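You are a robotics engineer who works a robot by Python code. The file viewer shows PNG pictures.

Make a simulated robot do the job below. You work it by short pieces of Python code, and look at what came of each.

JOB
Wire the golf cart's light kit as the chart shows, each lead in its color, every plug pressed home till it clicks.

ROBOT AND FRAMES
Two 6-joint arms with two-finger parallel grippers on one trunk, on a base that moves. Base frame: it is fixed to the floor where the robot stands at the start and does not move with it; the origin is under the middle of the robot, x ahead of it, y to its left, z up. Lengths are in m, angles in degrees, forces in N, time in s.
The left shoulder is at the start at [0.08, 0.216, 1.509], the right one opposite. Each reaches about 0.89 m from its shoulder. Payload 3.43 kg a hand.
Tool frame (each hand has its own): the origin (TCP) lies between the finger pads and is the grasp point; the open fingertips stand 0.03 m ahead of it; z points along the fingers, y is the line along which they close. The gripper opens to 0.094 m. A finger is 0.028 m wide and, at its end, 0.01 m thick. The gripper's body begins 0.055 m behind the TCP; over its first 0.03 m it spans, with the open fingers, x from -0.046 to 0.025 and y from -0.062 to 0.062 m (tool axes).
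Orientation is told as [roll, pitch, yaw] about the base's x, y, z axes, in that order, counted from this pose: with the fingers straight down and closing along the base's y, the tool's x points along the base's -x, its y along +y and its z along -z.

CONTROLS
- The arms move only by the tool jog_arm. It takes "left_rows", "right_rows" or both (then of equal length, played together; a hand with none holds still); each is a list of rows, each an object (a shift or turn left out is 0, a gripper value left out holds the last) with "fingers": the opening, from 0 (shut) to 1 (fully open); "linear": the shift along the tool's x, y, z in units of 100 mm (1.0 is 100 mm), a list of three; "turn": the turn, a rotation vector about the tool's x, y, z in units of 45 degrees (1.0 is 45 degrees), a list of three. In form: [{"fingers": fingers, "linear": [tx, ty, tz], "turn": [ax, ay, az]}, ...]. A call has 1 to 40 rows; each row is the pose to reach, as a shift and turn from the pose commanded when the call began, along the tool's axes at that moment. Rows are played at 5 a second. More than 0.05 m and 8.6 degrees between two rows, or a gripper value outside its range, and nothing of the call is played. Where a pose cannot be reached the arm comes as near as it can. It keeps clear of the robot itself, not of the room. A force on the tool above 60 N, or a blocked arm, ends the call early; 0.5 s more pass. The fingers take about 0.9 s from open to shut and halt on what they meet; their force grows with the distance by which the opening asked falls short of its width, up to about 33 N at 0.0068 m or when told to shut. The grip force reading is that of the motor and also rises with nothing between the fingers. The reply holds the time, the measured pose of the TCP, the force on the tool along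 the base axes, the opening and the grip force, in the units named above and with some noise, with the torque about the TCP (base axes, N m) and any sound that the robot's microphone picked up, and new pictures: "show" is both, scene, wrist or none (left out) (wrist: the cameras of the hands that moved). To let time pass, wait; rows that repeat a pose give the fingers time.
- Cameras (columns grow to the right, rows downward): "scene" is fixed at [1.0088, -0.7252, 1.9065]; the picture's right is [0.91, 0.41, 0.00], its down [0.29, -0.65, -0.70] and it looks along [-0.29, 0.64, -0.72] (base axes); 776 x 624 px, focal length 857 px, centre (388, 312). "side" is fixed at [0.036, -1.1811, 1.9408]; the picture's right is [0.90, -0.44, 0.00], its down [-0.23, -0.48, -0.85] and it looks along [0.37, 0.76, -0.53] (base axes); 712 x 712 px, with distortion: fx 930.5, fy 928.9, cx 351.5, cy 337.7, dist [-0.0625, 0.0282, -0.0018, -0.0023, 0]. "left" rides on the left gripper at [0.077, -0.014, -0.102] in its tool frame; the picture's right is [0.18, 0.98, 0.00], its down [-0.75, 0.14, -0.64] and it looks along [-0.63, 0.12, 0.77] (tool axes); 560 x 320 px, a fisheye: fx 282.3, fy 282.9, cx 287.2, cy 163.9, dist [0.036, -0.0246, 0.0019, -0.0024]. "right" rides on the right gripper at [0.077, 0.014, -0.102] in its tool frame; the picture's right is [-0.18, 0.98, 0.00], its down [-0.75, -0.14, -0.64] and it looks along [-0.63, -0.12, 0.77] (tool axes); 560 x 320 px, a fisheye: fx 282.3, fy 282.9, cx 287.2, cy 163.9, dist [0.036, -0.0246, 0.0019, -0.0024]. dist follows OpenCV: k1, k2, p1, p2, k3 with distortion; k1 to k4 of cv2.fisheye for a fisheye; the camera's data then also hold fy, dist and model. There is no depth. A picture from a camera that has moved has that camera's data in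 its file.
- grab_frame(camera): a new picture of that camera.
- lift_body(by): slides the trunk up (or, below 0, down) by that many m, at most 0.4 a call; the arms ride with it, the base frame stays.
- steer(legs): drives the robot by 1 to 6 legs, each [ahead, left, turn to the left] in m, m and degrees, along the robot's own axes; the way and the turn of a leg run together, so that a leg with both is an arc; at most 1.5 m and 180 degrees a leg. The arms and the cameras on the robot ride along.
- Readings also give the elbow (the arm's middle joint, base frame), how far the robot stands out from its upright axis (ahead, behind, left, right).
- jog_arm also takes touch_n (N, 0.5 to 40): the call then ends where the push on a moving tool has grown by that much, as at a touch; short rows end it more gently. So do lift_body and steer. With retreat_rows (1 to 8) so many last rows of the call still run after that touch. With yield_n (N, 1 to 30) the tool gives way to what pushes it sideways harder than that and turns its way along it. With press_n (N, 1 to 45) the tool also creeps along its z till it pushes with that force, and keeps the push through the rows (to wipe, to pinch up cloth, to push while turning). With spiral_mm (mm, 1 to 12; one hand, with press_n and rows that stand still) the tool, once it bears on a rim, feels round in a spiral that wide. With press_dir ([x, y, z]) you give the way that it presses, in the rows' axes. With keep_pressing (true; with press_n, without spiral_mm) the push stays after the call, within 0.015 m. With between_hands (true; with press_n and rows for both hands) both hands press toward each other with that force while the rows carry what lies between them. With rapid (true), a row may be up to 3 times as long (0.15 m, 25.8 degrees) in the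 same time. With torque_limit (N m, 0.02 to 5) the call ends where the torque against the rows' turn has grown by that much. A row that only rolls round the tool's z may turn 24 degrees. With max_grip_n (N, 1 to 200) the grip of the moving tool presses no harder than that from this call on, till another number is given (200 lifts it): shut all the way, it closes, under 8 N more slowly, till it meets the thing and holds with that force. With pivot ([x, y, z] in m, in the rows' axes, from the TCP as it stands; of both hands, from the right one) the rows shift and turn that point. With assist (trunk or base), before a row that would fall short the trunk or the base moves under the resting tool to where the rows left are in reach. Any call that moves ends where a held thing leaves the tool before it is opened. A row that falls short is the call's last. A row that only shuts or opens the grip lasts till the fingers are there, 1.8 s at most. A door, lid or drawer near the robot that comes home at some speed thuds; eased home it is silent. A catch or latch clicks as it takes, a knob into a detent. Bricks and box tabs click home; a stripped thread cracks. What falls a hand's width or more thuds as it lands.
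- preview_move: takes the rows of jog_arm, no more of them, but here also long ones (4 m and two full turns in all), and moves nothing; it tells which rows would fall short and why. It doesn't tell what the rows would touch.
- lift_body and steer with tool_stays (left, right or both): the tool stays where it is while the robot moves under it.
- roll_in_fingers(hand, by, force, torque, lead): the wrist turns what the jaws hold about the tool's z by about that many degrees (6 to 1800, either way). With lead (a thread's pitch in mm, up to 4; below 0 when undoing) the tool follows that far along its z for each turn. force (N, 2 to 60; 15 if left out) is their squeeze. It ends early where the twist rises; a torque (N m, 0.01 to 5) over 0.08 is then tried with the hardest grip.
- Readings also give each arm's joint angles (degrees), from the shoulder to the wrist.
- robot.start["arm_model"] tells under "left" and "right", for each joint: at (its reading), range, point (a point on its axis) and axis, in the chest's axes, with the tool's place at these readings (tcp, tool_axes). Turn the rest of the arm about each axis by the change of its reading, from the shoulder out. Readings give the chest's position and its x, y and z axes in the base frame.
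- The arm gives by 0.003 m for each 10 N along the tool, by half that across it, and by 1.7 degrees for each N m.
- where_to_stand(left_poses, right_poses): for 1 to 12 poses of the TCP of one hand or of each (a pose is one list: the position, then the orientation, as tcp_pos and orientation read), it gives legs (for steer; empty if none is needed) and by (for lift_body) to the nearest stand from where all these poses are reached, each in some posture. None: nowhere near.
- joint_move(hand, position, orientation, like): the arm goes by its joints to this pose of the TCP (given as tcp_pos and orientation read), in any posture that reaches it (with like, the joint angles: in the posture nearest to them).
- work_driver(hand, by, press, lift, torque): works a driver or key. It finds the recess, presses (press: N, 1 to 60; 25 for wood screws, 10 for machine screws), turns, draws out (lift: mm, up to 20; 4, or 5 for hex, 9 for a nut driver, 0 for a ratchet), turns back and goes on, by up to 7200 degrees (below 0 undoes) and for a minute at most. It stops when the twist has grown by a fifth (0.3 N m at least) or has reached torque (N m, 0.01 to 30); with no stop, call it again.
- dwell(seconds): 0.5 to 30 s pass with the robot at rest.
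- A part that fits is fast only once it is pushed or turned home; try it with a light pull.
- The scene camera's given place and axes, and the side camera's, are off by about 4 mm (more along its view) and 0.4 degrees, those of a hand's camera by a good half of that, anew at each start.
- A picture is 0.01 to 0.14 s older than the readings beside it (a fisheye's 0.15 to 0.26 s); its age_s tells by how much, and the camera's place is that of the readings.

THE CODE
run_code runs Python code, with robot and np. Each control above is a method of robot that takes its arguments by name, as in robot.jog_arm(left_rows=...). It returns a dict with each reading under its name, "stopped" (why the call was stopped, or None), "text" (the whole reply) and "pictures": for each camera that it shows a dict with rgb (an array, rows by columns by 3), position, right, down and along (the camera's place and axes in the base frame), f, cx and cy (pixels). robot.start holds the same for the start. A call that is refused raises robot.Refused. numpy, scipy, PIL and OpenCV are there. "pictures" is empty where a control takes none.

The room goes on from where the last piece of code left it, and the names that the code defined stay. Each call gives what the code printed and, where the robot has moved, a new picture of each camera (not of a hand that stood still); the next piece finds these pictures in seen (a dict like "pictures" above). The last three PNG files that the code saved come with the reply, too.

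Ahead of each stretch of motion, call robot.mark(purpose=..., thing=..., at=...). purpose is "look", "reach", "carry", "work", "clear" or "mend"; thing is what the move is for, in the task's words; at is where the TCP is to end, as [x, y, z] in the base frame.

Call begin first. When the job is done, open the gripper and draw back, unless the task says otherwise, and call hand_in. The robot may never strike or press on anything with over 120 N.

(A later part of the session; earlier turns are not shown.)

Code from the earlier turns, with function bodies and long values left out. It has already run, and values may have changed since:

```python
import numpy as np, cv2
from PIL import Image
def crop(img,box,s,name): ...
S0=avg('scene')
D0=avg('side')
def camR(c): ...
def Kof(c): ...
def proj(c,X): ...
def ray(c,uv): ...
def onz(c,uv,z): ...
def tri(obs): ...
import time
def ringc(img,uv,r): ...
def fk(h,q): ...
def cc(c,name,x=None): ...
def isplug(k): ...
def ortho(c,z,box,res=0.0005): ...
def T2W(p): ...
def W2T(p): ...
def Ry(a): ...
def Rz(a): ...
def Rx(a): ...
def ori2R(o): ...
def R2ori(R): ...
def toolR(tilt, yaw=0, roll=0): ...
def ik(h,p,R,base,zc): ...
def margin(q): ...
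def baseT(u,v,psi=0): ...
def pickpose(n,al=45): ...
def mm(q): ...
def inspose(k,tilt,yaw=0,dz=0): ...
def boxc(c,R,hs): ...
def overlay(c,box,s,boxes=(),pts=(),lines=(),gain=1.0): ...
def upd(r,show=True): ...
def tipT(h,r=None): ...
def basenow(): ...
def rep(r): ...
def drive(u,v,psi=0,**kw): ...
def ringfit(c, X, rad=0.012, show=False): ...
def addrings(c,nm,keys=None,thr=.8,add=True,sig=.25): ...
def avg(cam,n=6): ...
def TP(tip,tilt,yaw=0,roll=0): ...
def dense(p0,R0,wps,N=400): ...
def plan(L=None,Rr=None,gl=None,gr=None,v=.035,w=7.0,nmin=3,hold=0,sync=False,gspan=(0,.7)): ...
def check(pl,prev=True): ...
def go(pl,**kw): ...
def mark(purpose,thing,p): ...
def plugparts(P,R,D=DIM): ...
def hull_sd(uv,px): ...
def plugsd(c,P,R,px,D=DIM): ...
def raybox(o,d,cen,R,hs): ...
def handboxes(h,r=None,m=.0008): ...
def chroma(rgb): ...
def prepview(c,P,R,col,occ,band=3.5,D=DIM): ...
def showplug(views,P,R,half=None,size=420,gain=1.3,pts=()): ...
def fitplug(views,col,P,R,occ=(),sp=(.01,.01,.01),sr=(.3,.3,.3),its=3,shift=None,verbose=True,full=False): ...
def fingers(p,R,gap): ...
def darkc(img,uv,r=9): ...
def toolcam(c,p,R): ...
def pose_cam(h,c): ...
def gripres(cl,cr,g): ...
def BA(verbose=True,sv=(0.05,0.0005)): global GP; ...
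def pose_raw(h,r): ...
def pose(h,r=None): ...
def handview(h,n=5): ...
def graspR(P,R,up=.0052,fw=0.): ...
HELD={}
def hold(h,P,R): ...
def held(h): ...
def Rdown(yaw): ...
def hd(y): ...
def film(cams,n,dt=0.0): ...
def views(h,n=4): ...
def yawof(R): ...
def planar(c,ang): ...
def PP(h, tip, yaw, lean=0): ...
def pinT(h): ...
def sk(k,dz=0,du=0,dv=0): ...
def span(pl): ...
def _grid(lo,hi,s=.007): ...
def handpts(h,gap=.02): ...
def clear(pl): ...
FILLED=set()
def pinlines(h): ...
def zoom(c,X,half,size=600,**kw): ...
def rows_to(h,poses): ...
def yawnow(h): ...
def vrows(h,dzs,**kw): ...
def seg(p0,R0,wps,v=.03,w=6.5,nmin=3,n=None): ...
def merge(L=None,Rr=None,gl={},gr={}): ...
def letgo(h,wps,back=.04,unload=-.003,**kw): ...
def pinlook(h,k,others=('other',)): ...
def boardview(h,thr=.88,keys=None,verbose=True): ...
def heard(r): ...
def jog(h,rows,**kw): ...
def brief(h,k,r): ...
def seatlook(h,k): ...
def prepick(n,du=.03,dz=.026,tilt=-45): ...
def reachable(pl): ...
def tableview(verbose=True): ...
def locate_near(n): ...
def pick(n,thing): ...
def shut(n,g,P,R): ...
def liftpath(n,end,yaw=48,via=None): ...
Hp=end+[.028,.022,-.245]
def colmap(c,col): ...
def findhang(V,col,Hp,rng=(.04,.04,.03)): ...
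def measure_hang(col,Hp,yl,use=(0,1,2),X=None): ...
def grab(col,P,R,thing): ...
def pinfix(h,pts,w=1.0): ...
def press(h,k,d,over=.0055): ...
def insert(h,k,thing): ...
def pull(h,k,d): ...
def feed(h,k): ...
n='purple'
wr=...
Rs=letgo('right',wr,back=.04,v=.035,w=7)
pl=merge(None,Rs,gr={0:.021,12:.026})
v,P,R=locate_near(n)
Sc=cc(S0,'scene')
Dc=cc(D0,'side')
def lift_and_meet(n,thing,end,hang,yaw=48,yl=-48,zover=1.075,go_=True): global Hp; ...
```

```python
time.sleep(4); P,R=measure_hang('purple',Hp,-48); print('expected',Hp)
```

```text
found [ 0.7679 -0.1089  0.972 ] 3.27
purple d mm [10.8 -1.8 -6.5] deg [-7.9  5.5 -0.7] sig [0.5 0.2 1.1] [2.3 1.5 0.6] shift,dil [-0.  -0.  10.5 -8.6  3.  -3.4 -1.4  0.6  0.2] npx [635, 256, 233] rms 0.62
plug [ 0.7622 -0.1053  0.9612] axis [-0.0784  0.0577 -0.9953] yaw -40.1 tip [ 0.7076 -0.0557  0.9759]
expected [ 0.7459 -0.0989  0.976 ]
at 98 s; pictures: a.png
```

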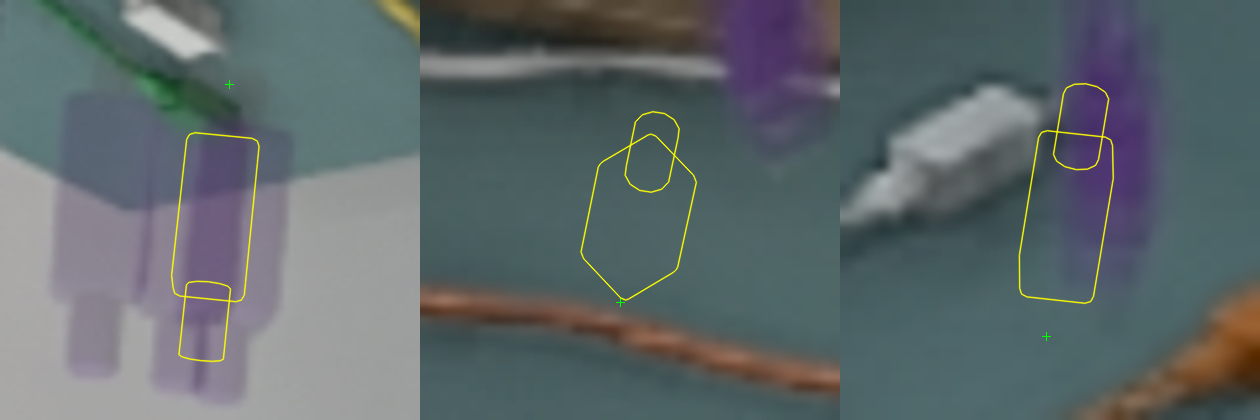

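```python
fr=film(['left','scene'],8,0.05); print([round(f[0],2) for f in fr])
Image.fromarray(np.vstack([np.hstack([overlay(f[1][0],(210,50,370,210),1) for f in fr]),np.hstack([overlay(f[1][1],(420,305,500,385),2) for f in fr])])).save('a.png')
```

```text
[0.0, 6.18, 8.97, 11.68, 14.65, 16.81, 19.04, 21.28]
at 103 s; pictures: a.png
```

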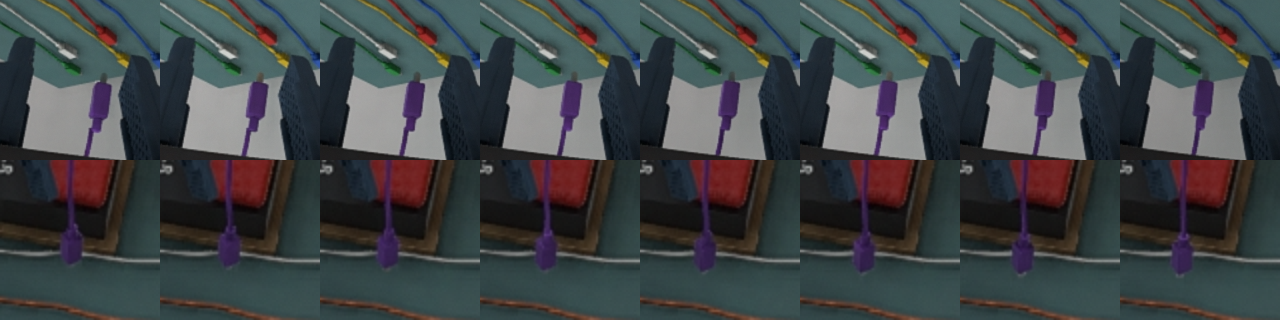

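```python
def track(col,n,dt=0.1,X0=None):
    out=[]
    for i in range(n):
        a=cc(robot.grab_frame(camera='scene')['pictures']['scene'],'scene'); b=cc(robot.grab_frame(camera='side')['pictures']['side'],'side'); out.append((a,b)); time.sleep(dt)
    res=[]
    for a,b in out:
        X,s=findhang([a,b],col,Hp+[0,0,.005],rng=(.04,.04,.02)); res.append(np.r_[W2T(X),s])
    return np.array(res)
tr=track('purple',10); print(tr, tr.mean(0))
```

```text
[[ 0.7499 -0.0929  0.971   5.4873]
 [ 0.7499 -0.0929  0.971   5.5011]
 [ 0.7499 -0.0929  0.971   5.5124]
 [ 0.7499 -0.0929  0.973   5.4871]
 [ 0.7499 -0.0929  0.973   5.5078]
 [ 0.7499 -0.0929  0.973   5.4921]
 [ 0.7499 -0.0929  0.973   5.4973]
 [ 0.7499 -0.0929  0.973   5.4967]
 [ 0.7499 -0.0929  0.973   5.4862]
 [ 0.7499 -0.0929  0.973   5.4994]] [ 0.7499 -0.0929  0.9724  5.4968]
at 104 s; pictures: none, as the robot has not moved
```

```python
def around(col,P,R,thing,gap=.03):
    yl=float(np.clip(yawof(R),yawnow('left')-15,yawnow('left')+15))
    g=TP(W2T(P)+0.003*hd(yl)+[0,0,-0.0005],35,yl)
    ps=seg(*pose('left'),[g],v=.012,w=3); pl=merge(ps,None,gl={len(ps)-2:gap})
    mark('reach',thing,g[0]); r=jog('left',pl[0]['left_rows'])
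    V=views('left',1); X,s=findhang(V[:2],col,W2T(P),rng=(.016,.016,.006))
    Pn,Rn_=fitplug(V,col,X,Rdown(yl),handboxes('left',m=0),sp=(.005,.005,.005),sr=(.3,.1,.1),shift=[.05,.7,.7],verbose=False)
    p,Rh=pose('left'); print('t',r['time_s'],'in tool',(Rh.T@(Pn-p)*1e3).round(1),'moved',((W2T(Pn-P))*1e3).round(1),'yaw',round(yawof(Rn_)-yl,1))
    Image.fromarray(showplug(V,Pn,Rn_,gain=1.4)).save('b.png'); return Pn,Rn_
def inhand(col,c=None):
    V=views('left',3); p,Rh=pose('left'); c0,Rp0=planar([0,0,.029] if c is None else c,35)
    Pn,Rn_=fitplug(V,col,p+Rh@c0,Rh@Rp0,handboxes('left',m=0),sp=(.005,.0005,.005),sr=(.005,.04,.005),shift=[.05,.7,.7],its=4); hold('left',Pn,Rn_)
    a=HELD['left'][1][:,0]; HELD['left']=planar(HELD['left'][0],np.degrees(np.arctan2(a[0],a[2]))); HELD['left']=(HELD['left'][0]+[0,-.0003,0],HELD['left'][1])
    Image.fromarray(np.vstack([showplug(V,*held('left'),gain=1.6),np.hstack([zoom(c,Pn,int(max(16,c['f']*.033/np.linalg.norm(Pn-c['position']))),420,gain=1.6) for c in V])])).save('a.png')
def pinch(col,P):
    yl=yawnow('left'); p,Rh=pose('left'); g=TP(W2T(P)+0.002*hd(yl)+[0,0,-0.0005],35,yl); d=Rh.T@(g[0]-p); d[1]*=.5
    rows=[dict(linear=(d*10).tolist(),fingers=.022/.094),dict(linear=(d*10).tolist(),fingers=0.0)]
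    r=jog('left',rows); print('shift',(d*1e3).round(1),'gap',r['left_finger_gap'],r['left_finger_force']); inhand(col)
P,R=measure_hang('purple',Hp,-45)
P,R=around('purple',P,R,'purple lead')
```

```text
found [ 0.7499 -0.0929  0.972 ] 8.28
purple d mm [-2.   0.9 -0.2] deg [ 3.   0.5 -0.5] sig [0.4 0.1 1.1] [1.9 1.6 0.5] shift,dil [ 0.   0.  -0.6  1.   0.2  0.5  0.1  0.2  0.1] npx [700, 271, 237] rms 0.13
plug [ 0.7505 -0.0921  0.974 ] axis [-0.0131  0.     -0.9999] yaw -48.0 tip [ 0.7076 -0.0557  0.9759]
t 105.9 in tool [ 1.9 -4.7 28.6] moved [-2.3 -5.4  0.3] yaw -2.4
at 106 s; pictures: scene, left, side, a.png, b.png
```

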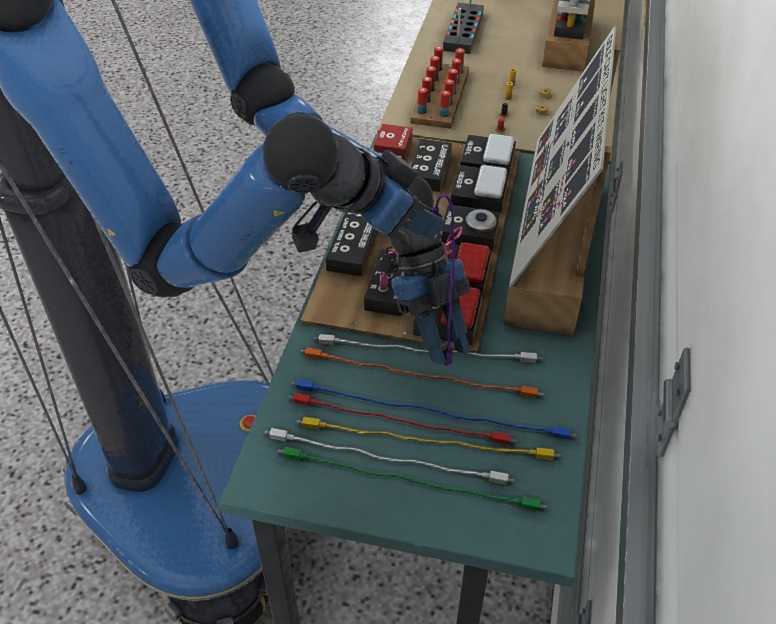

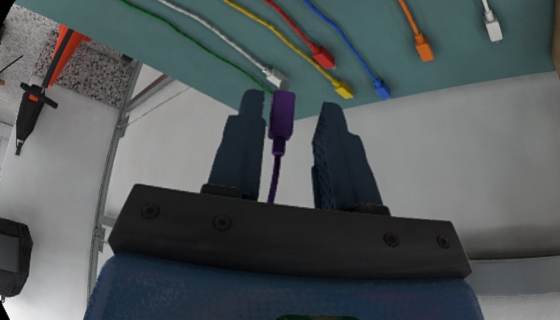

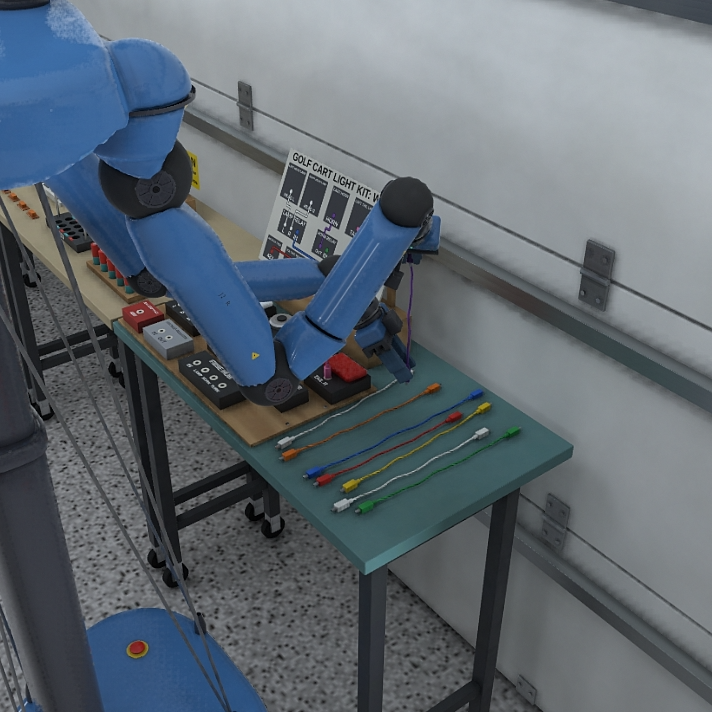

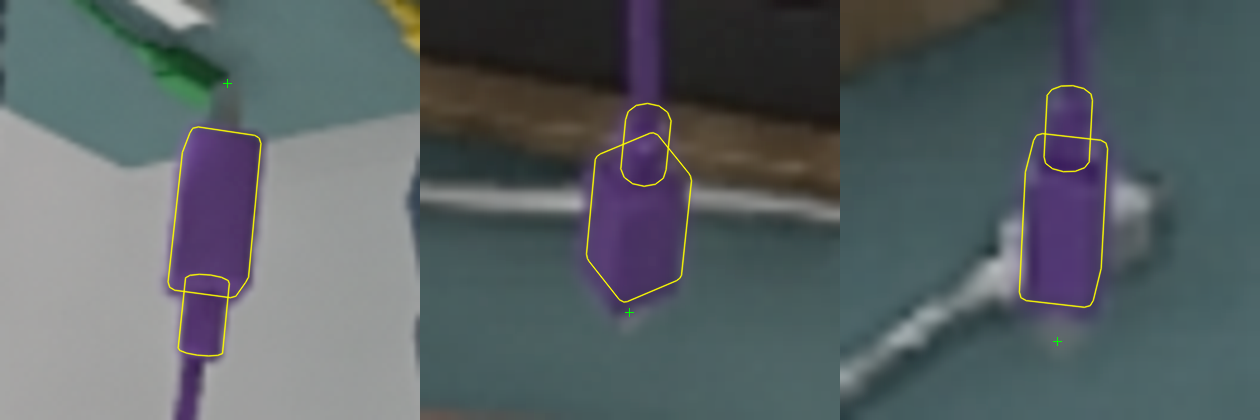

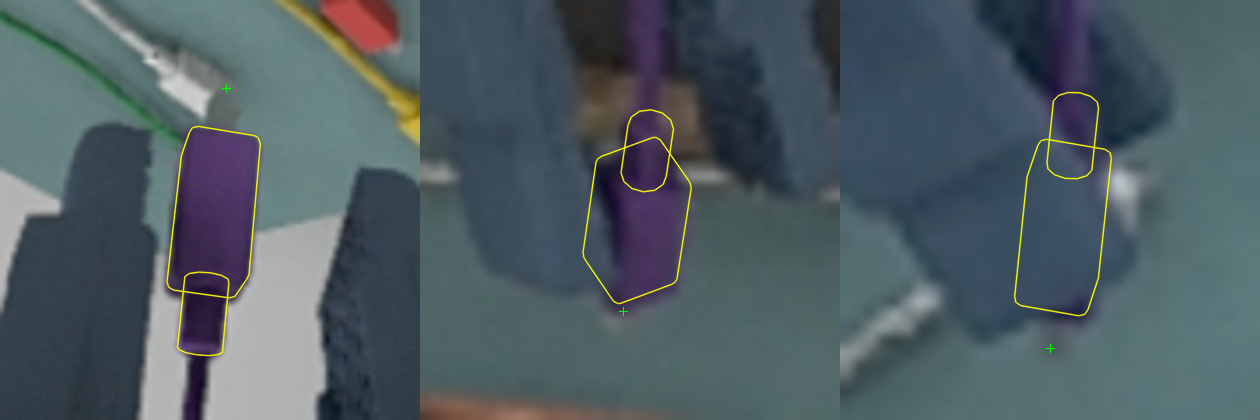

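```python
pinch('purple',P)
def carry2(wl,wr,thing,v=.028,go_=True,n=None):
    Ls=seg(*pose('left'),wl,v=v,n=n); R_=seg(*pose('right'),wr,v=v); n=max(len(Ls),len(R_))
    pl=merge(seg(*pose('left'),wl,n=n),seg(*pose('right'),wr,n=n)); check(pl,False); span(pl); clear(pl)
    if not reachable(pl): print(robot.preview_move(**pl[0])['text']); return False
    if go_: mark('carry',thing,wl[-1][0]); go(pl)
    return True
DV=0.24
wl=[PP('left',[0.725,-0.03,1.02],-42),PP('left',[0.695,0.312-DV,1.05],-30)]
wr=[PP('right',[0.68,-0.115,1.18],42),PP('right',[0.60,0.19-DV,1.11],33)]
carry2(wl,wr,'purple lead',go_=False)
```

```text
shift [ 0.5 -2.3  0.1] gap 0.0114 32.2
purple d mm [ 0.6 -0.4 -2. ] deg [0.2 5.6 0.6] sig [0.5 0.2 1. ] [0.3 1.7 0.2] shift,dil [-0.  -0.   0.3  0.4 -0.   0.   0.4  0.5  0. ] npx [460, 134, 0] rms 0.41
in hand left [ 2.  -0.4 28.3] axis [0.6504 0.0107 0.7595] tip [16.3 -0.1 45. ]
box (229, 55, 349, 175) scale 3.5
box (426, 332, 470, 376) scale 9.545454545454545
box (389, 355, 423, 389) scale 12.352941176470589
left rows 11 margins [51, 53, 51, 49, 47, 45, 41, 37, 33, 31, 30] end [-22.  -1.   0. 116.   5. -75.  -7.]
right rows 11 margins [3, 5, 7, 9, 10, 8, 7, 5, 5, 4, 4] end [ -4. -19.   0. 142.  20. -83. -24.]
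span [0.261 0.24  0.213 0.192 0.176 0.167 0.161 0.159 0.161 0.164 0.166]
hand-hand mm [98, 86, 79, 75, 69, 65, 64, 67, 74, 81, 83]
left to table/board mm [106, 120, 137, 153, 166, 176, 166, 151, 158, 160, 161]
right to table/board mm [364, 353, 340, 326, 313, 301, 290, 279, 269, 261, 259]
at 107 s; pictures: scene, left, side, a.png
```

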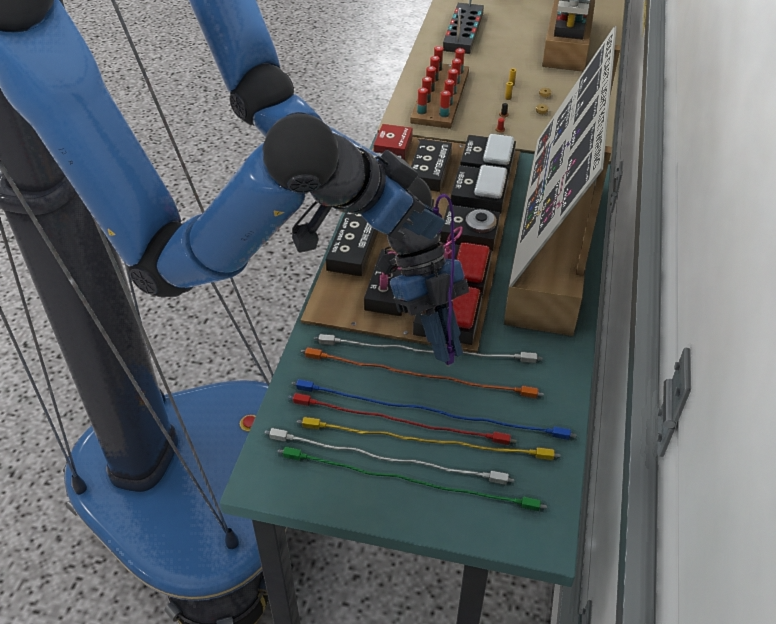

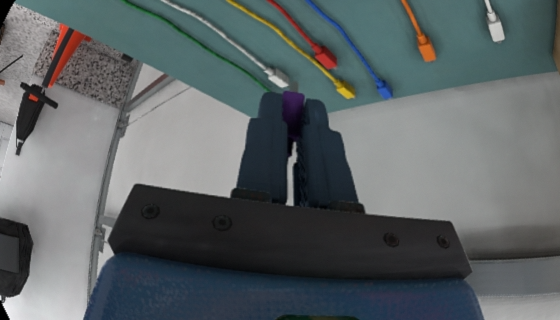

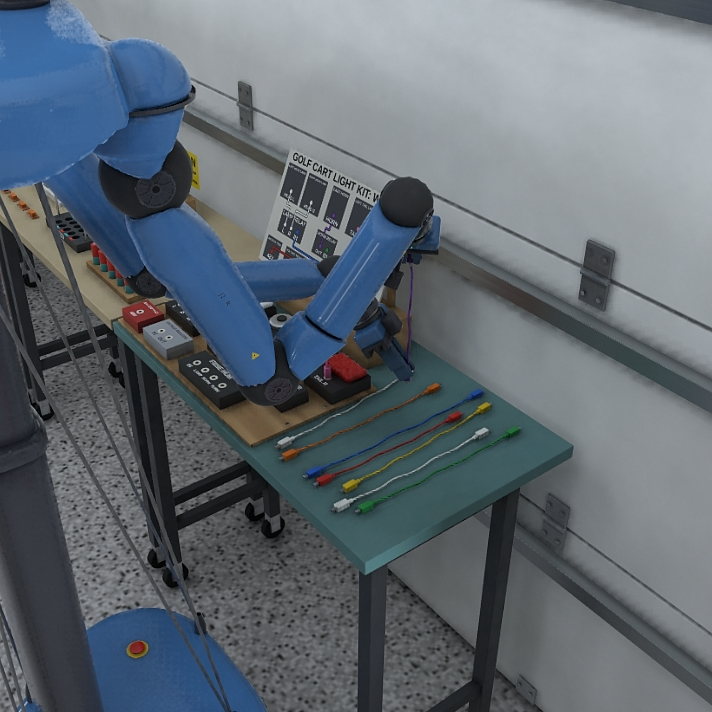

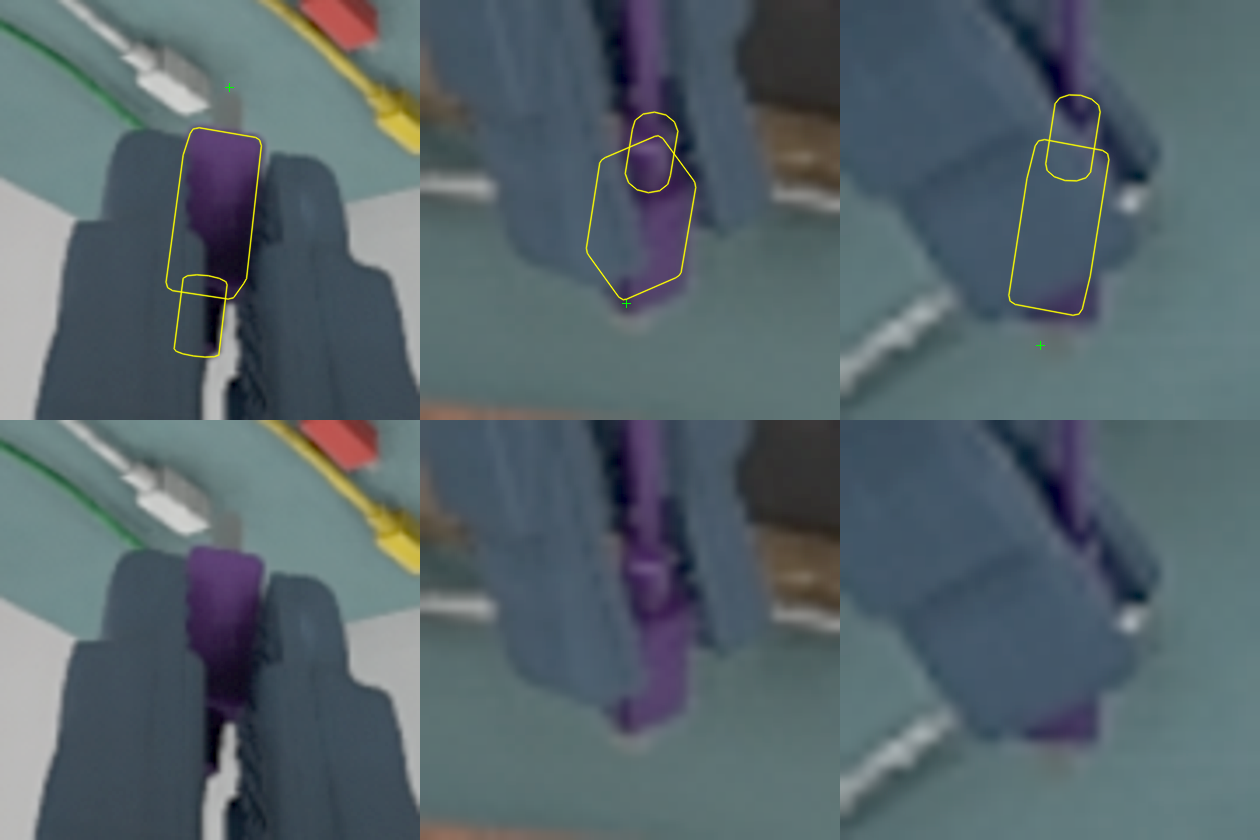

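```python
def inhand(col,c=None,use=(0,1,2)):
    V=views('left',3); p,Rh=pose('left'); c0,Rp0=planar([0,0,.029] if c is None else c,35.3)
    Pn,Rn_=fitplug([V[i] for i in use],col,p+Rh@c0,Rh@Rp0,handboxes('left',m=0),sp=(.005,.0005,.005),sr=(.003,.003,.003),shift=[.05,.7,.7][:len(use)],its=4); hold('left',Pn,Rn_)
    HELD['left']=planar(HELD['left'][0],35.3); HELD['left']=(HELD['left'][0]+[0,-.0003,0],HELD['left'][1])
    ims=[]
    for c in V:
        hh=int(max(16,c['f']*.033/np.linalg.norm(Pn-c['position']))); u=proj(c,Pn)[0]; ims.append(cv2.resize(overlay(c,(int(u[0])-hh,int(u[1])-hh,int(u[0])+hh,int(u[1])+hh),210/hh,gain=1.6),(420,420)))
    Image.fromarray(np.vstack([showplug(V,*held('left'),gain=1.6),np.hstack(ims)])).save('a.png')
inhand('purple')
wl=[PP('left',[0.725,-0.03,1.02],-42),PP('left',[0.695,0.312-DV,1.05],-30)]
wr=[PP('right',[0.68,-0.115,1.18],42),PP('right',[0.605,0.175-DV,1.11],33)]
if carry2(wl,wr,'purple lead'):
    mark('carry','purple lead to HORN',PP('left',sk('HORN',.16),-30)[0]); r=drive(0.175,0.057+DV)
    wl=[PP('left',sk('HORN',.06),-26),PP('left',sk('HORN',.012),-25)]
    wr=[PP('right',[0.575,0.185,1.01],30)]
    carry2(wl,wr,'purple lead to HORN',v=.025,go_=False)
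```

```text
purple d mm [ 0.6 -0.3 -2.4] deg [0.  0.  0.3] sig [0.5 0.2 1. ] [0.2 0.2 0.2] shift,dil [-0.  -0.   0.2  0.4  0.   0.   0.3  0.5  0. ] npx [455, 132, 0] rms 0.39
in hand left [ 2.3 -0.3 28.1] axis [0.5784 0.0048 0.8157] tip [15.  -0.2 46. ]
left rows 11 margins [50, 51, 47, 44, 41, 38, 36, 34, 33, 32, 32] end [-23.   3.   0. 115.   4. -83.  -7.]
right rows 11 margins [3, 5, 6, 9, 11, 9, 7, 6, 5, 5, 5] end [  0. -18.   0. 142.  23. -84. -27.]
span [0.262 0.24  0.215 0.194 0.178 0.169 0.165 0.164 0.168 0.173 0.175]
hand-hand mm [98, 83, 74, 68, 64, 62, 65, 72, 82, 91, 94]
left to table/board mm [106, 120, 137, 153, 166, 176, 157, 152, 158, 160, 161]
right to table/board mm [364, 354, 341, 329, 316, 304, 292, 281, 269, 261, 259]
t 109.6 stopped: None ["left joints allow a turn about the tool's z of: [160.0, -170.0]", "right joints allow a turn about the tool's z of: [200.0, -140.0]"] base [0.1748 0.0572] 0.2 zc 1.5089
  l tip [0.6997 0.0723 1.0715] ori [  0.  -34.9 -30. ] F [ 0.2  0.2 -0.7] gap 0.0114 32.9 q [-23   4   0 114   4 -83  -7]
  r tip [ 0.6048 -0.0669  1.1312] ori [ -0.3 -45.2  33.3] F [-0.1 -0.2 -0.9] gap 0.0115 33.1 q [  1 -18   0 142  23 -84 -28]
t 112.1 stopped: None [] base [0.1706 0.2957] 0.3 zc 1.5089
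  l tip [0.6984 0.3036 1.072 ] ori [ -0.2 -35.2 -30. ] F [-0.6  0.4 -0.3] gap 0.0114 33.4 q [-23   3   0 114   4 -83  -7]
  r tip [0.6042 0.1638 1.1314] ori [ -0.3 -45.   33.2] F [-1.1  0.6 -1. ] gap 0.0115 32.9 q [  1 -18   0 142  23 -84 -28]
left rows 9 margins [33, 36, 39, 42, 45, 48, 52, 55, 56] end [-24.   1.   0.  90.   1. -56.  -2.]
right rows 9 margins [6, 7, 8, 10, 11, 13, 15, 16, 17] end [ -6. -29.   0. 130.  19. -60. -27.]
span [0.176 0.18  0.185 0.19  0.194 0.198 0.203 0.207 0.208]
hand-hand mm [95, 96, 97, 98, 98, 97, 96, 95, 95]
left to table/board mm [152, 137, 117, 96, 76, 56, 36, 18, 12]
right to table/board mm [215, 204, 190, 177, 163, 150, 136, 125, 121]
at 112 s; pictures: scene, right, left, side, a.png
```

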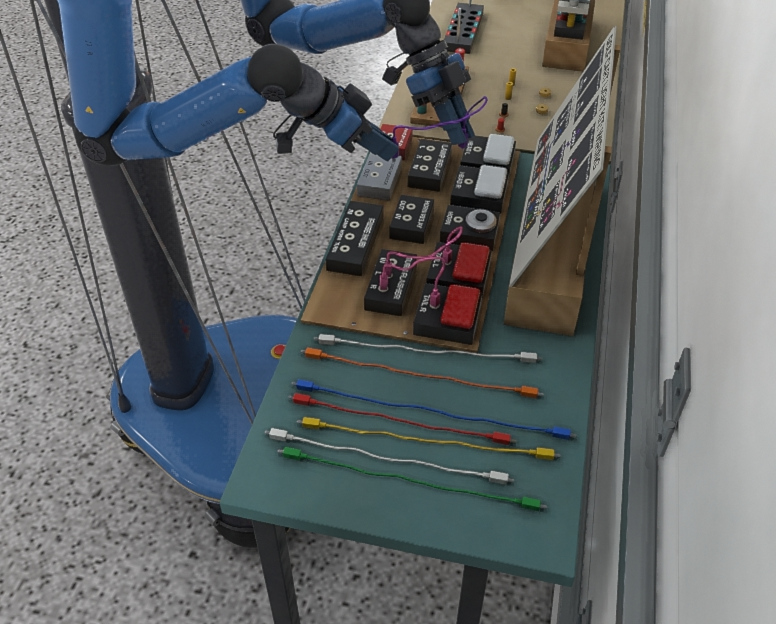

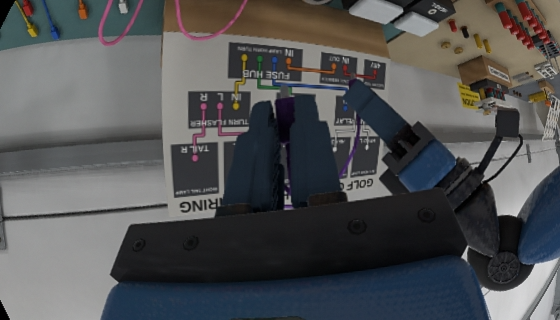

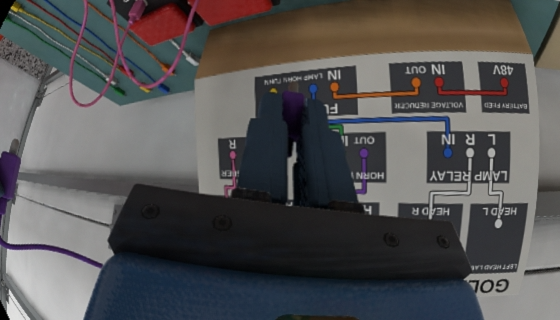

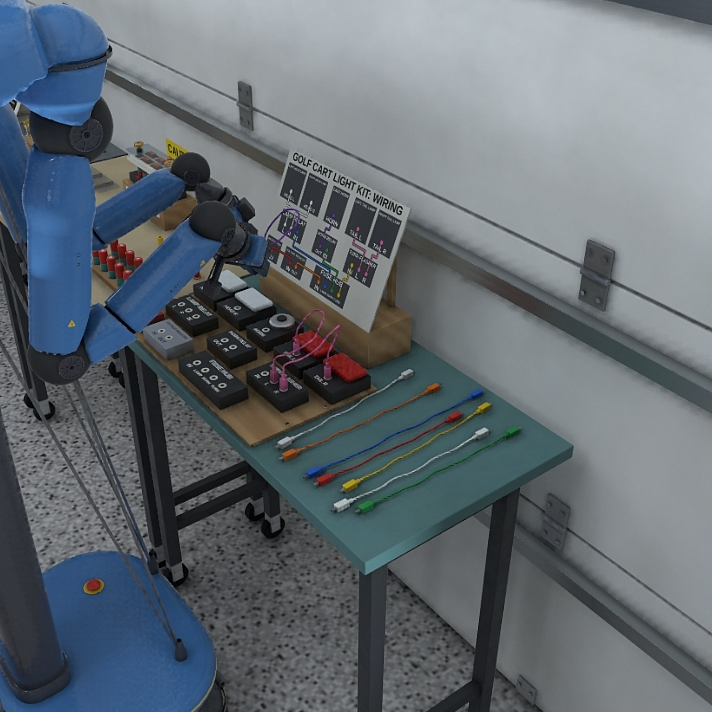

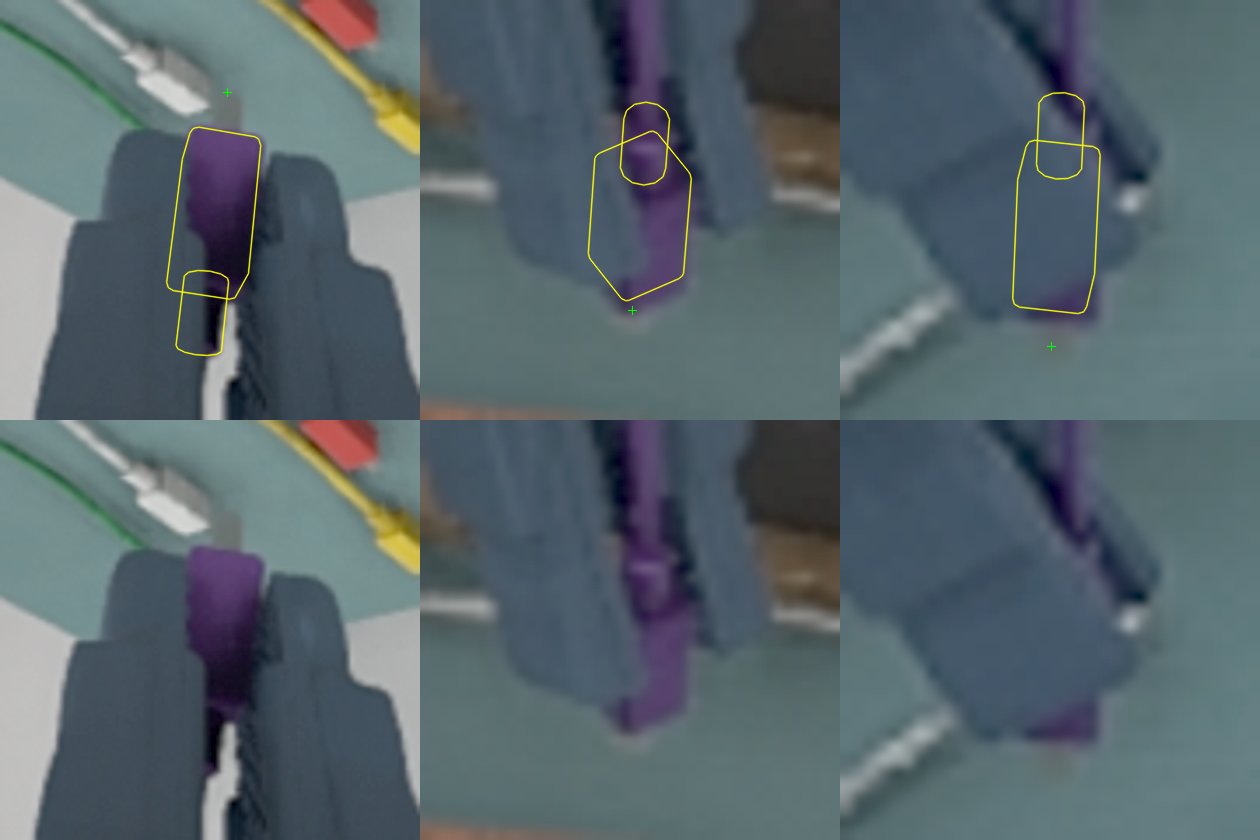

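```python
wl=[PP('left',sk('HORN',.06),-25),PP('left',sk('HORN',.014),-25)]
if carry2(wl,wr,'purple lead to HORN',v=.025): vs=pinlook('left','HORN')
```

```text
left rows 9 margins [33, 36, 39, 41, 45, 48, 51, 55, 56] end [-24.   1.   0.  91.   1. -56.  -2.]
right rows 9 margins [6, 7, 8, 10, 11, 13, 15, 16, 17] end [ -6. -29.   0. 130.  19. -60. -27.]
span [0.176 0.18  0.185 0.189 0.194 0.198 0.202 0.205 0.207]
hand-hand mm [95, 96, 96, 97, 97, 96, 96, 95, 95]
left to table/board mm [152, 137, 117, 97, 77, 57, 37, 20, 14]
right to table/board mm [215, 204, 190, 177, 163, 150, 136, 125, 121]
t 114.6 stopped: None ["left joints allow a turn about the tool's z of: [170.0, -170.0]", "right joints allow a turn about the tool's z of: [190.0, -140.0]"] base [0.1705 0.2954] 0.3 zc 1.5087
  l tip [0.7035 0.3093 0.9249] ori [  0.1 -35.2 -25.3] F [0.6 0.4 0.1] gap 0.0114 32.7 q [-24   0   0  91   1 -56  -2]
  r tip [0.5712 0.1816 1.0336] ori [ -0.2 -45.   30.2] F [ 0.1  0.2 -0.3] gap 0.0115 32.9 q [ -7 -29   0 130  18 -60 -26]
left rings ['HEADR', 'HORN', 'TF_IN'] corr deg [ 0.08  0.02 -0.09] mm [-1.  -1.4  0.8] res [ 0.1 -0.1 -0.2  0.3  0.1 -0.2]
right rings ['HEADR', 'HORN', 'LR_IN', 'LR_L', 'LR_R'] corr deg [ 0.05  0.17 -0.04] mm [ 0.5 -0.9  0.1] res [ 0.   0.1 -0.1 -0.1  0.2 -0.  -0.3  0.2  0.1 -0.1]
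pin - socket [ 1.7 -3.4 15. ]
at 115 s; pictures: scene, right, left, side, a.png
```

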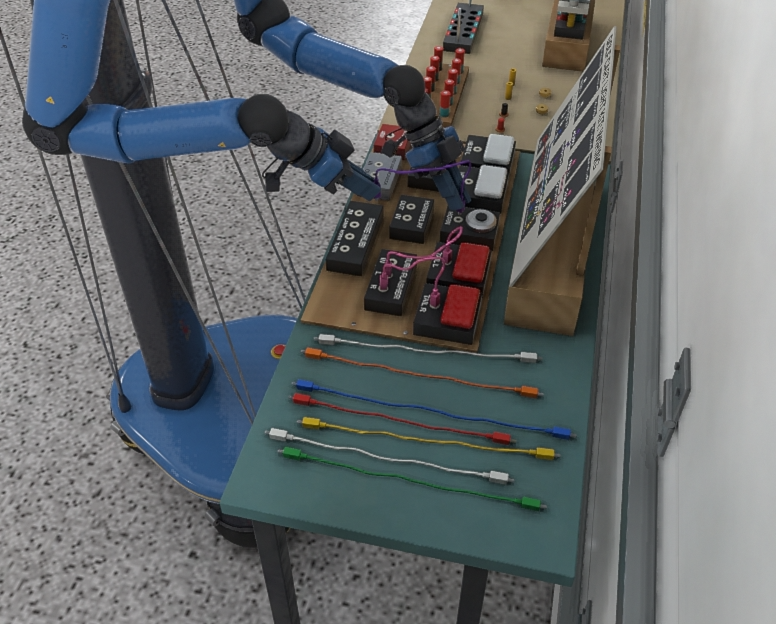

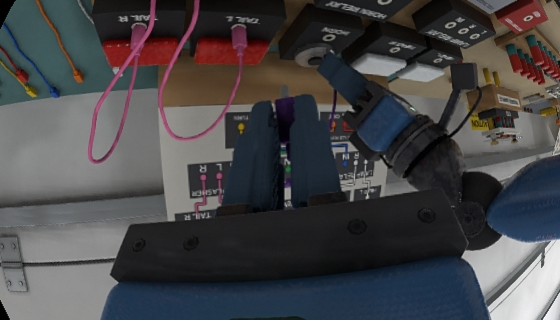

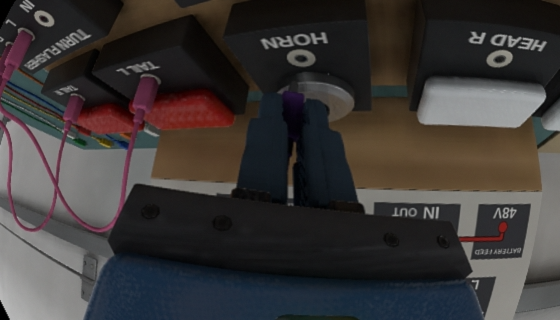

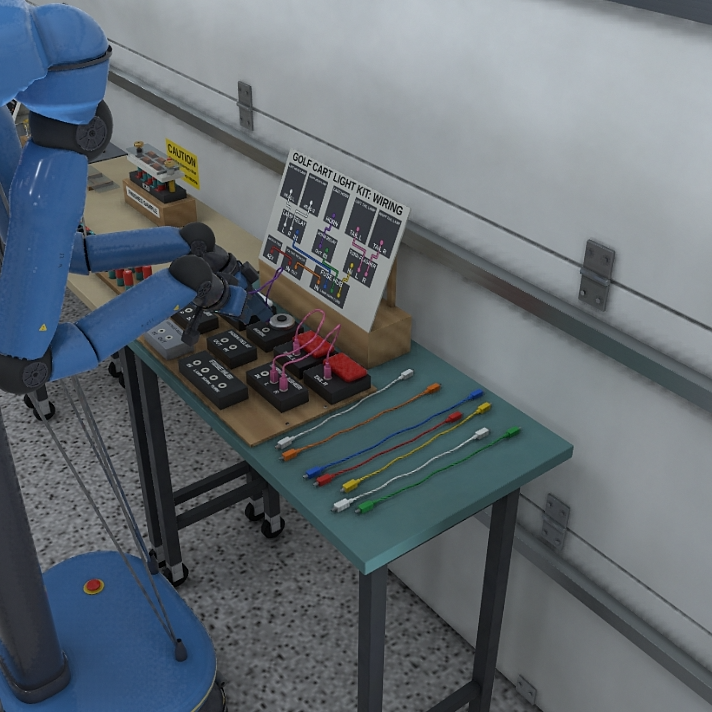

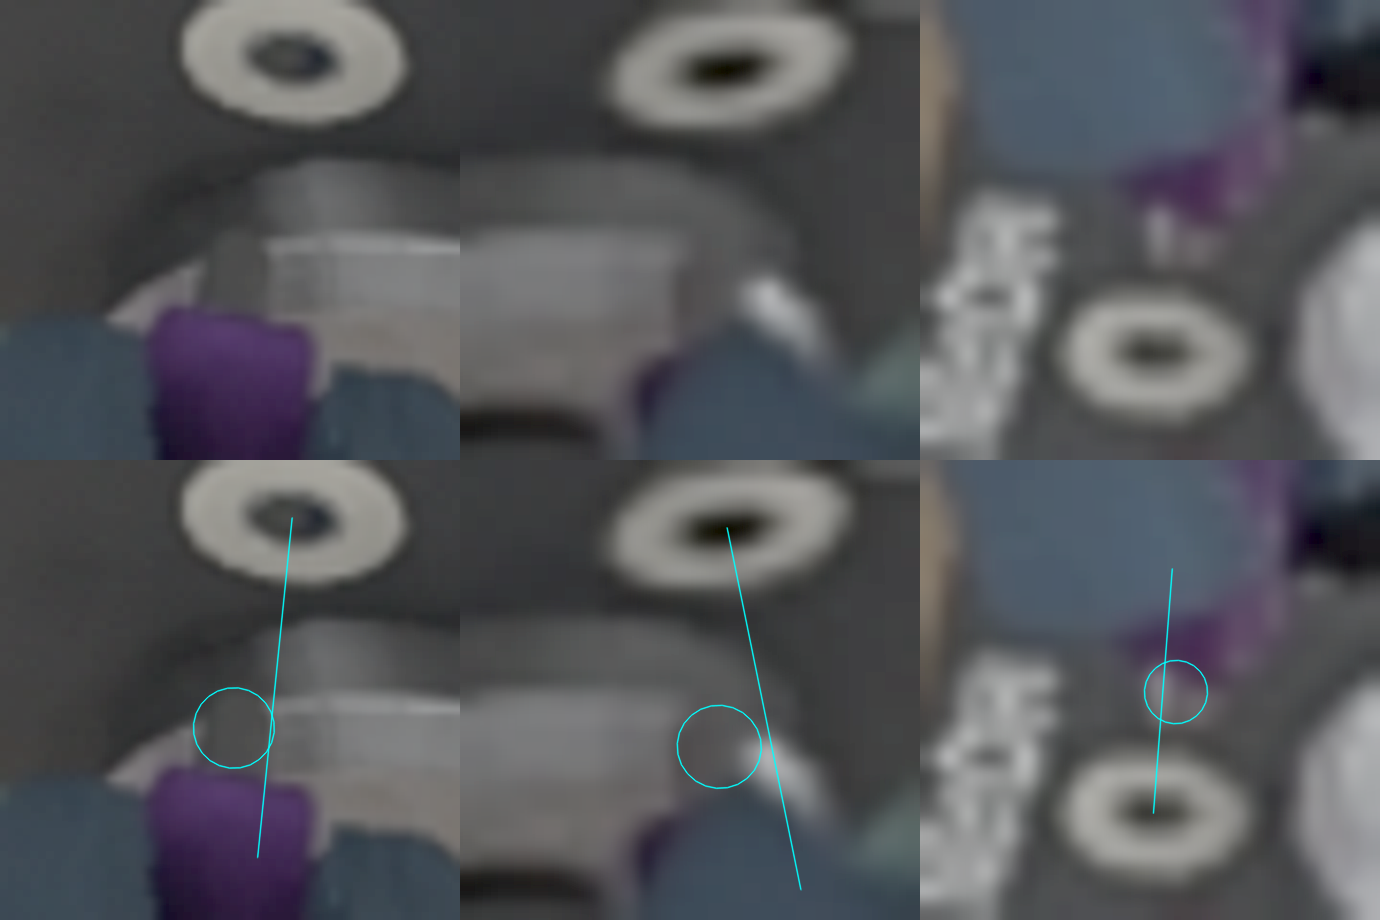

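```python
def insert(h,k,thing):
    y=yawnow(h); z0=(pinT(h)-sk(k))[2]; e=(pinT(h)-sk(k))*[1,1,0]
    mark('work',thing,PP(h,sk(k,-.01),y)[0])
    if np.linalg.norm(e)>.001:
        ps=[PP(h,sk(k,z0+(.0045-z0)*t)+e*f,y) for t,f in((.3,.3),(.7,0),(1,0))]
        r=jog(h,rows_to(h,ps)); d=brief(h,k,r); z0=d[2]*1e-3; e=d*[1e-3,1e-3,0]; zs=[z0*.6,z0*.2,-.0015,-.0035,-.005]; fs=[.3,0,0,0,0]
    else: zs=[z0*.72,z0*.42,z0*.15,-.001,-.0033,-.005]; fs=[.3,0,0,0,0,0]
    ps=[PP(h,sk(k,z)+e*f,y) for z,f in zip(zs,fs)]; FILLED.add(k)
    r=jog(h,rows_to(h,ps),touch_n=8); d=brief(h,k,r)
    if d[2]>-2.0: print('NOT IN'); return False
    return press(h,k,d)
ok=insert('left','HORN','purple lead plug into HORN'); seatlook('left','HORN')
```

```text
t 115.5 pin-socket [-0.9  1.3  5.7] F [-0.2  0.1  0. ] []  gap 0.0114
t 117.3 pin-socket [-0.8  0.1 -4. ] F [0.2 2.4 0.9] [] STOP gap 0.0114
t 118.7 pin-socket [-0.7  0.2 -7.7] F [-4.8  1.3 10.5] ['heard: snap']  gap 0.0114
t 119.6 pin-socket [-0.5  0.5 -9.5] F [-2.2 -0.8 -6.4] []  gap 0.0114
HOLDS
box (253, 67, 323, 137) scale 6.571428571428571
box (314, 26, 344, 56) scale 15.333333333333334
box (445, 204, 469, 228) scale 19.166666666666668
at 120 s; pictures: scene, left, side, a.png
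```

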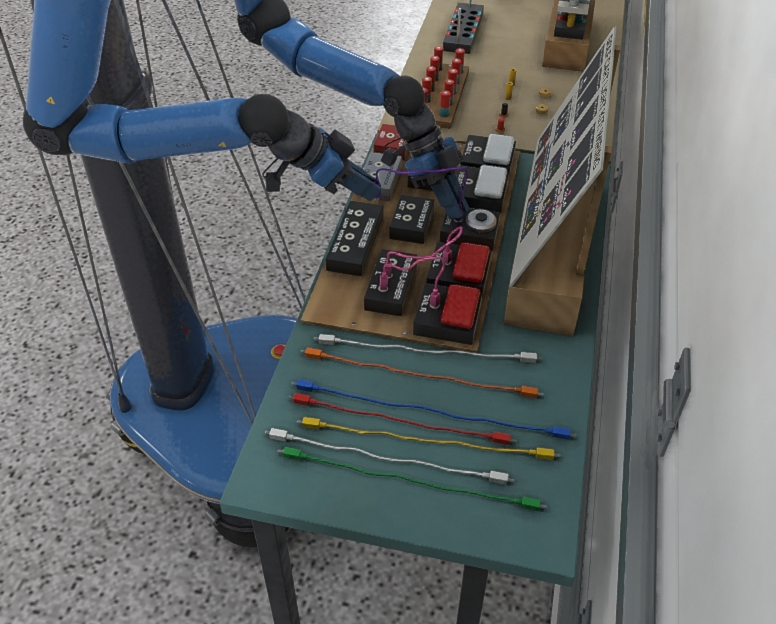

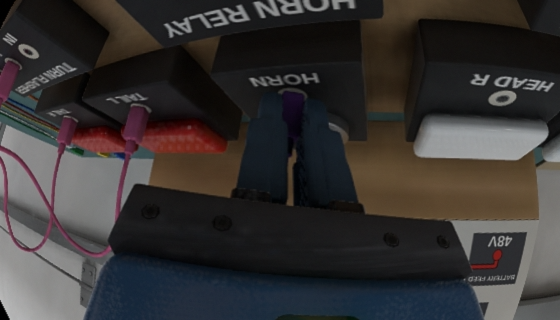

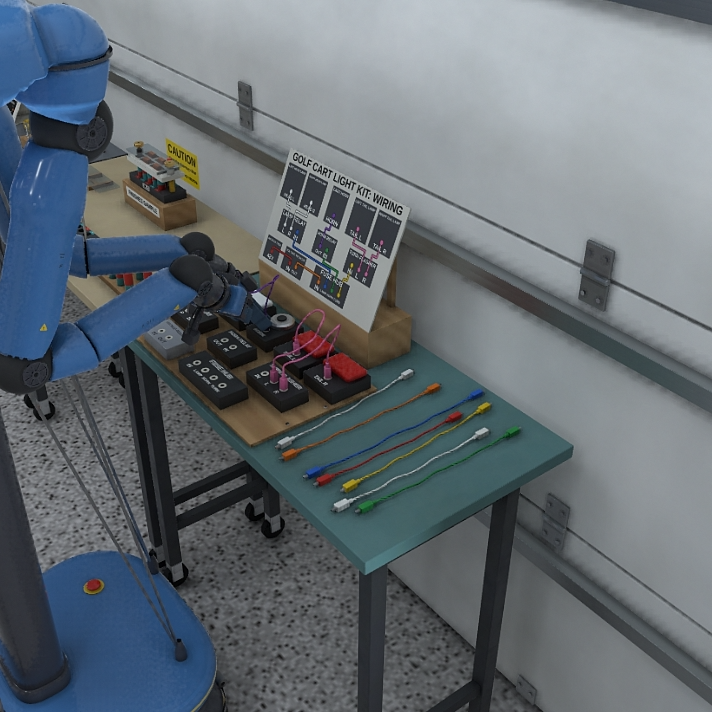

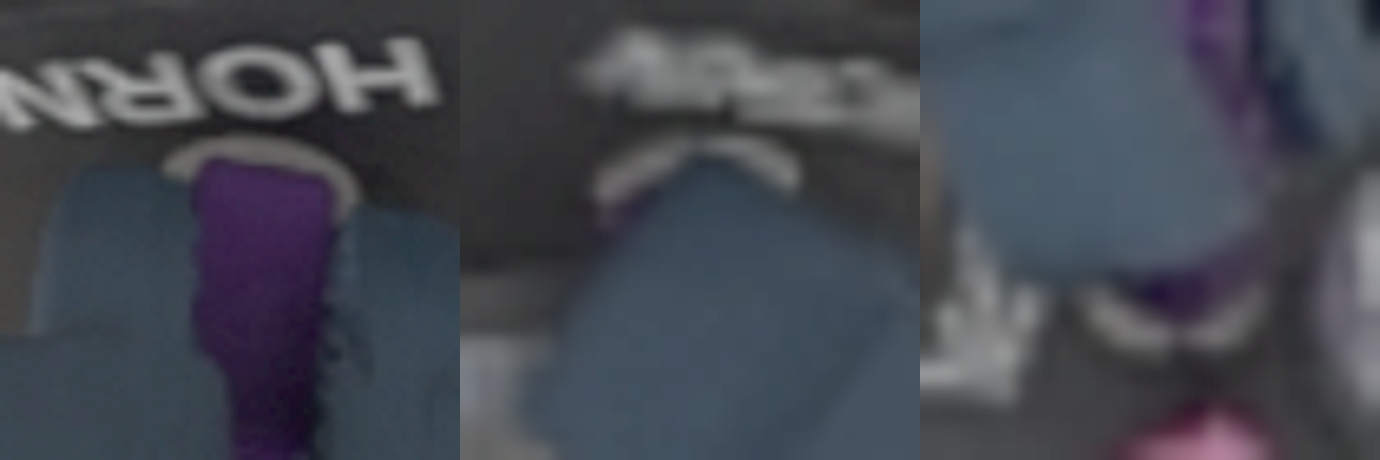

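```python
def insert(h,k,thing,gain=.7):
    y=yawnow(h); z0=(pinT(h)-sk(k))[2]; e=(pinT(h)-sk(k))*[1,1,0]
    mark('work',thing,PP(h,sk(k,-.01),y)[0]); g=1-gain
    if np.linalg.norm(e)>.0015:
        ps=[PP(h,sk(k,z0+(.004-z0)*t)+e*f,y) for t,f in((.3,g+.3*gain),(.7,g),(1,g))]
        r=jog(h,rows_to(h,ps)); d=brief(h,k,r); z0=d[2]*1e-3; e=d*[1e-3,1e-3,0]; zs=[z0*.6,z0*.2,-.0015,-.0035,-.005]
    else: zs=[z0*.72,z0*.42,z0*.15,-.001,-.0033,-.005]
    ps=[PP(h,sk(k,z)+e*(g+(.3*gain if i==0 else 0)),y) for i,z in enumerate(zs)]; FILLED.add(k)
    r=jog(h,rows_to(h,ps),touch_n=8); d=brief(h,k,r)
    if d[2]>-2.0: print('NOT IN'); return False
    return press(h,k,d)
def swap(wl,wr,k,thing,gl=.022,delay=6,back=.04,go_=True,vr=.022):
    HELD['left']=None; handview('right',2); boardview('right',verbose=False)
    wr=wr() if callable(wr) else wr
    Ls=letgo('left',wl,unload=-.003,back=back,v=.03); Rs=[pose('right')]*delay+seg(*pose('right'),wr,v=vr)
    pl=merge(Ls,Rs,gl={0:gl}); check(pl,False); clear(pl)
    if not reachable(pl): print(robot.preview_move(**pl[0])['text']); return False
    if go_: mark('carry',thing,wr[-1][0]); go(pl); pinlook('right',k)
    return True
wl=[TP([0.655,0.39,0.975],35,-35),TP([0.645,0.49,0.985],35,-48)]
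wr=[PP('right',[0.585,0.28,0.975],20),PP('right',sk('HR_OUT',.04),12),PP('right',sk('HR_OUT',.012),12)]
swap(wl,wr,'HR_OUT','purple lead to HORN RELAY OUT')
```

```text
left rows 19 margins [61, 61, 61, 60, 54, 48, 43, 39, 37, 36, 36, 34, 30, 29, 29, 29, 29, 29, 29] end [ 14.  -6.   0. 109.  31. -85. -60.]
right rows 19 margins [17, 17, 17, 17, 17, 17, 17, 17, 19, 21, 23, 26, 29, 33, 37, 42, 46, 49, 50] end [-48. -10.   0.  97. -32. -52.  49.]
hand-hand mm [99, 99, 99, 98, 97, 102, 112, 120, 128, 138, 149, 155, 155, 142, 124, 112, 117, 122, 124]
left to table/board mm [-1, -1, -1, 6, 22, 42, 58, 70, 78, 82, 85, 87, 87, 87, 87, 87, 87, 87, 87]
right to table/board mm [121, 121, 121, 121, 121, 121, 121, 118, 113, 107, 100, 91, 82, 72, 62, 48, 29, 16, 12]
t 123.9 stopped: None ["left joints allow a turn about the tool's z of: [110.0, -230.0]", "right joints allow a turn about the tool's z of: [120.0, -220.0]"] base [0.1705 0.2954] 0.3 zc 1.5098
  l tip [0.6466 0.4909 0.9865] ori [  0.4 -35.3 -47.6] F [-0.2  0.1  0.2] gap 0.0224 0.1 q [ 15  -7   0 110  31 -85 -61]
  r tip [0.6019 0.3301 0.9249] ori [ -0.2 -45.   12.4] F [-0.2 -1.  -0.6] gap 0.0115 32.5 q [-50 -10   0  97 -33 -53  50]
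right rings ['HR_IN', 'HR_OUT', 'LR_IN', 'LR_L', 'LR_R', 'TF_IN'] corr deg [0.01 0.26 0.02] mm [-1.2  0.1  0.3] res [ 0.1  0.1  0.1 -0.   0.1 -0.1 -0.1  0.  -0.2 -0.  -0.2 -0. ]
left rings ['FH_HORN', 'FH_IN', 'FH_LAMP', 'FH_TURN', 'HEADL', 'HEADR', 'HR_OUT'] corr deg [ 0.06  0.02 -0.1 ] mm [-0.4 -1.   0.3] res [ 0.1  0.   0.   0.1  0.  -0.1 -0.1 -0.2  0.2 -0.2 -0.5  0.3  0.2  0.1]
pin - socket [-2.5  1.1 13.3]
at 124 s; pictures: scene, right, left, side, a.png
```

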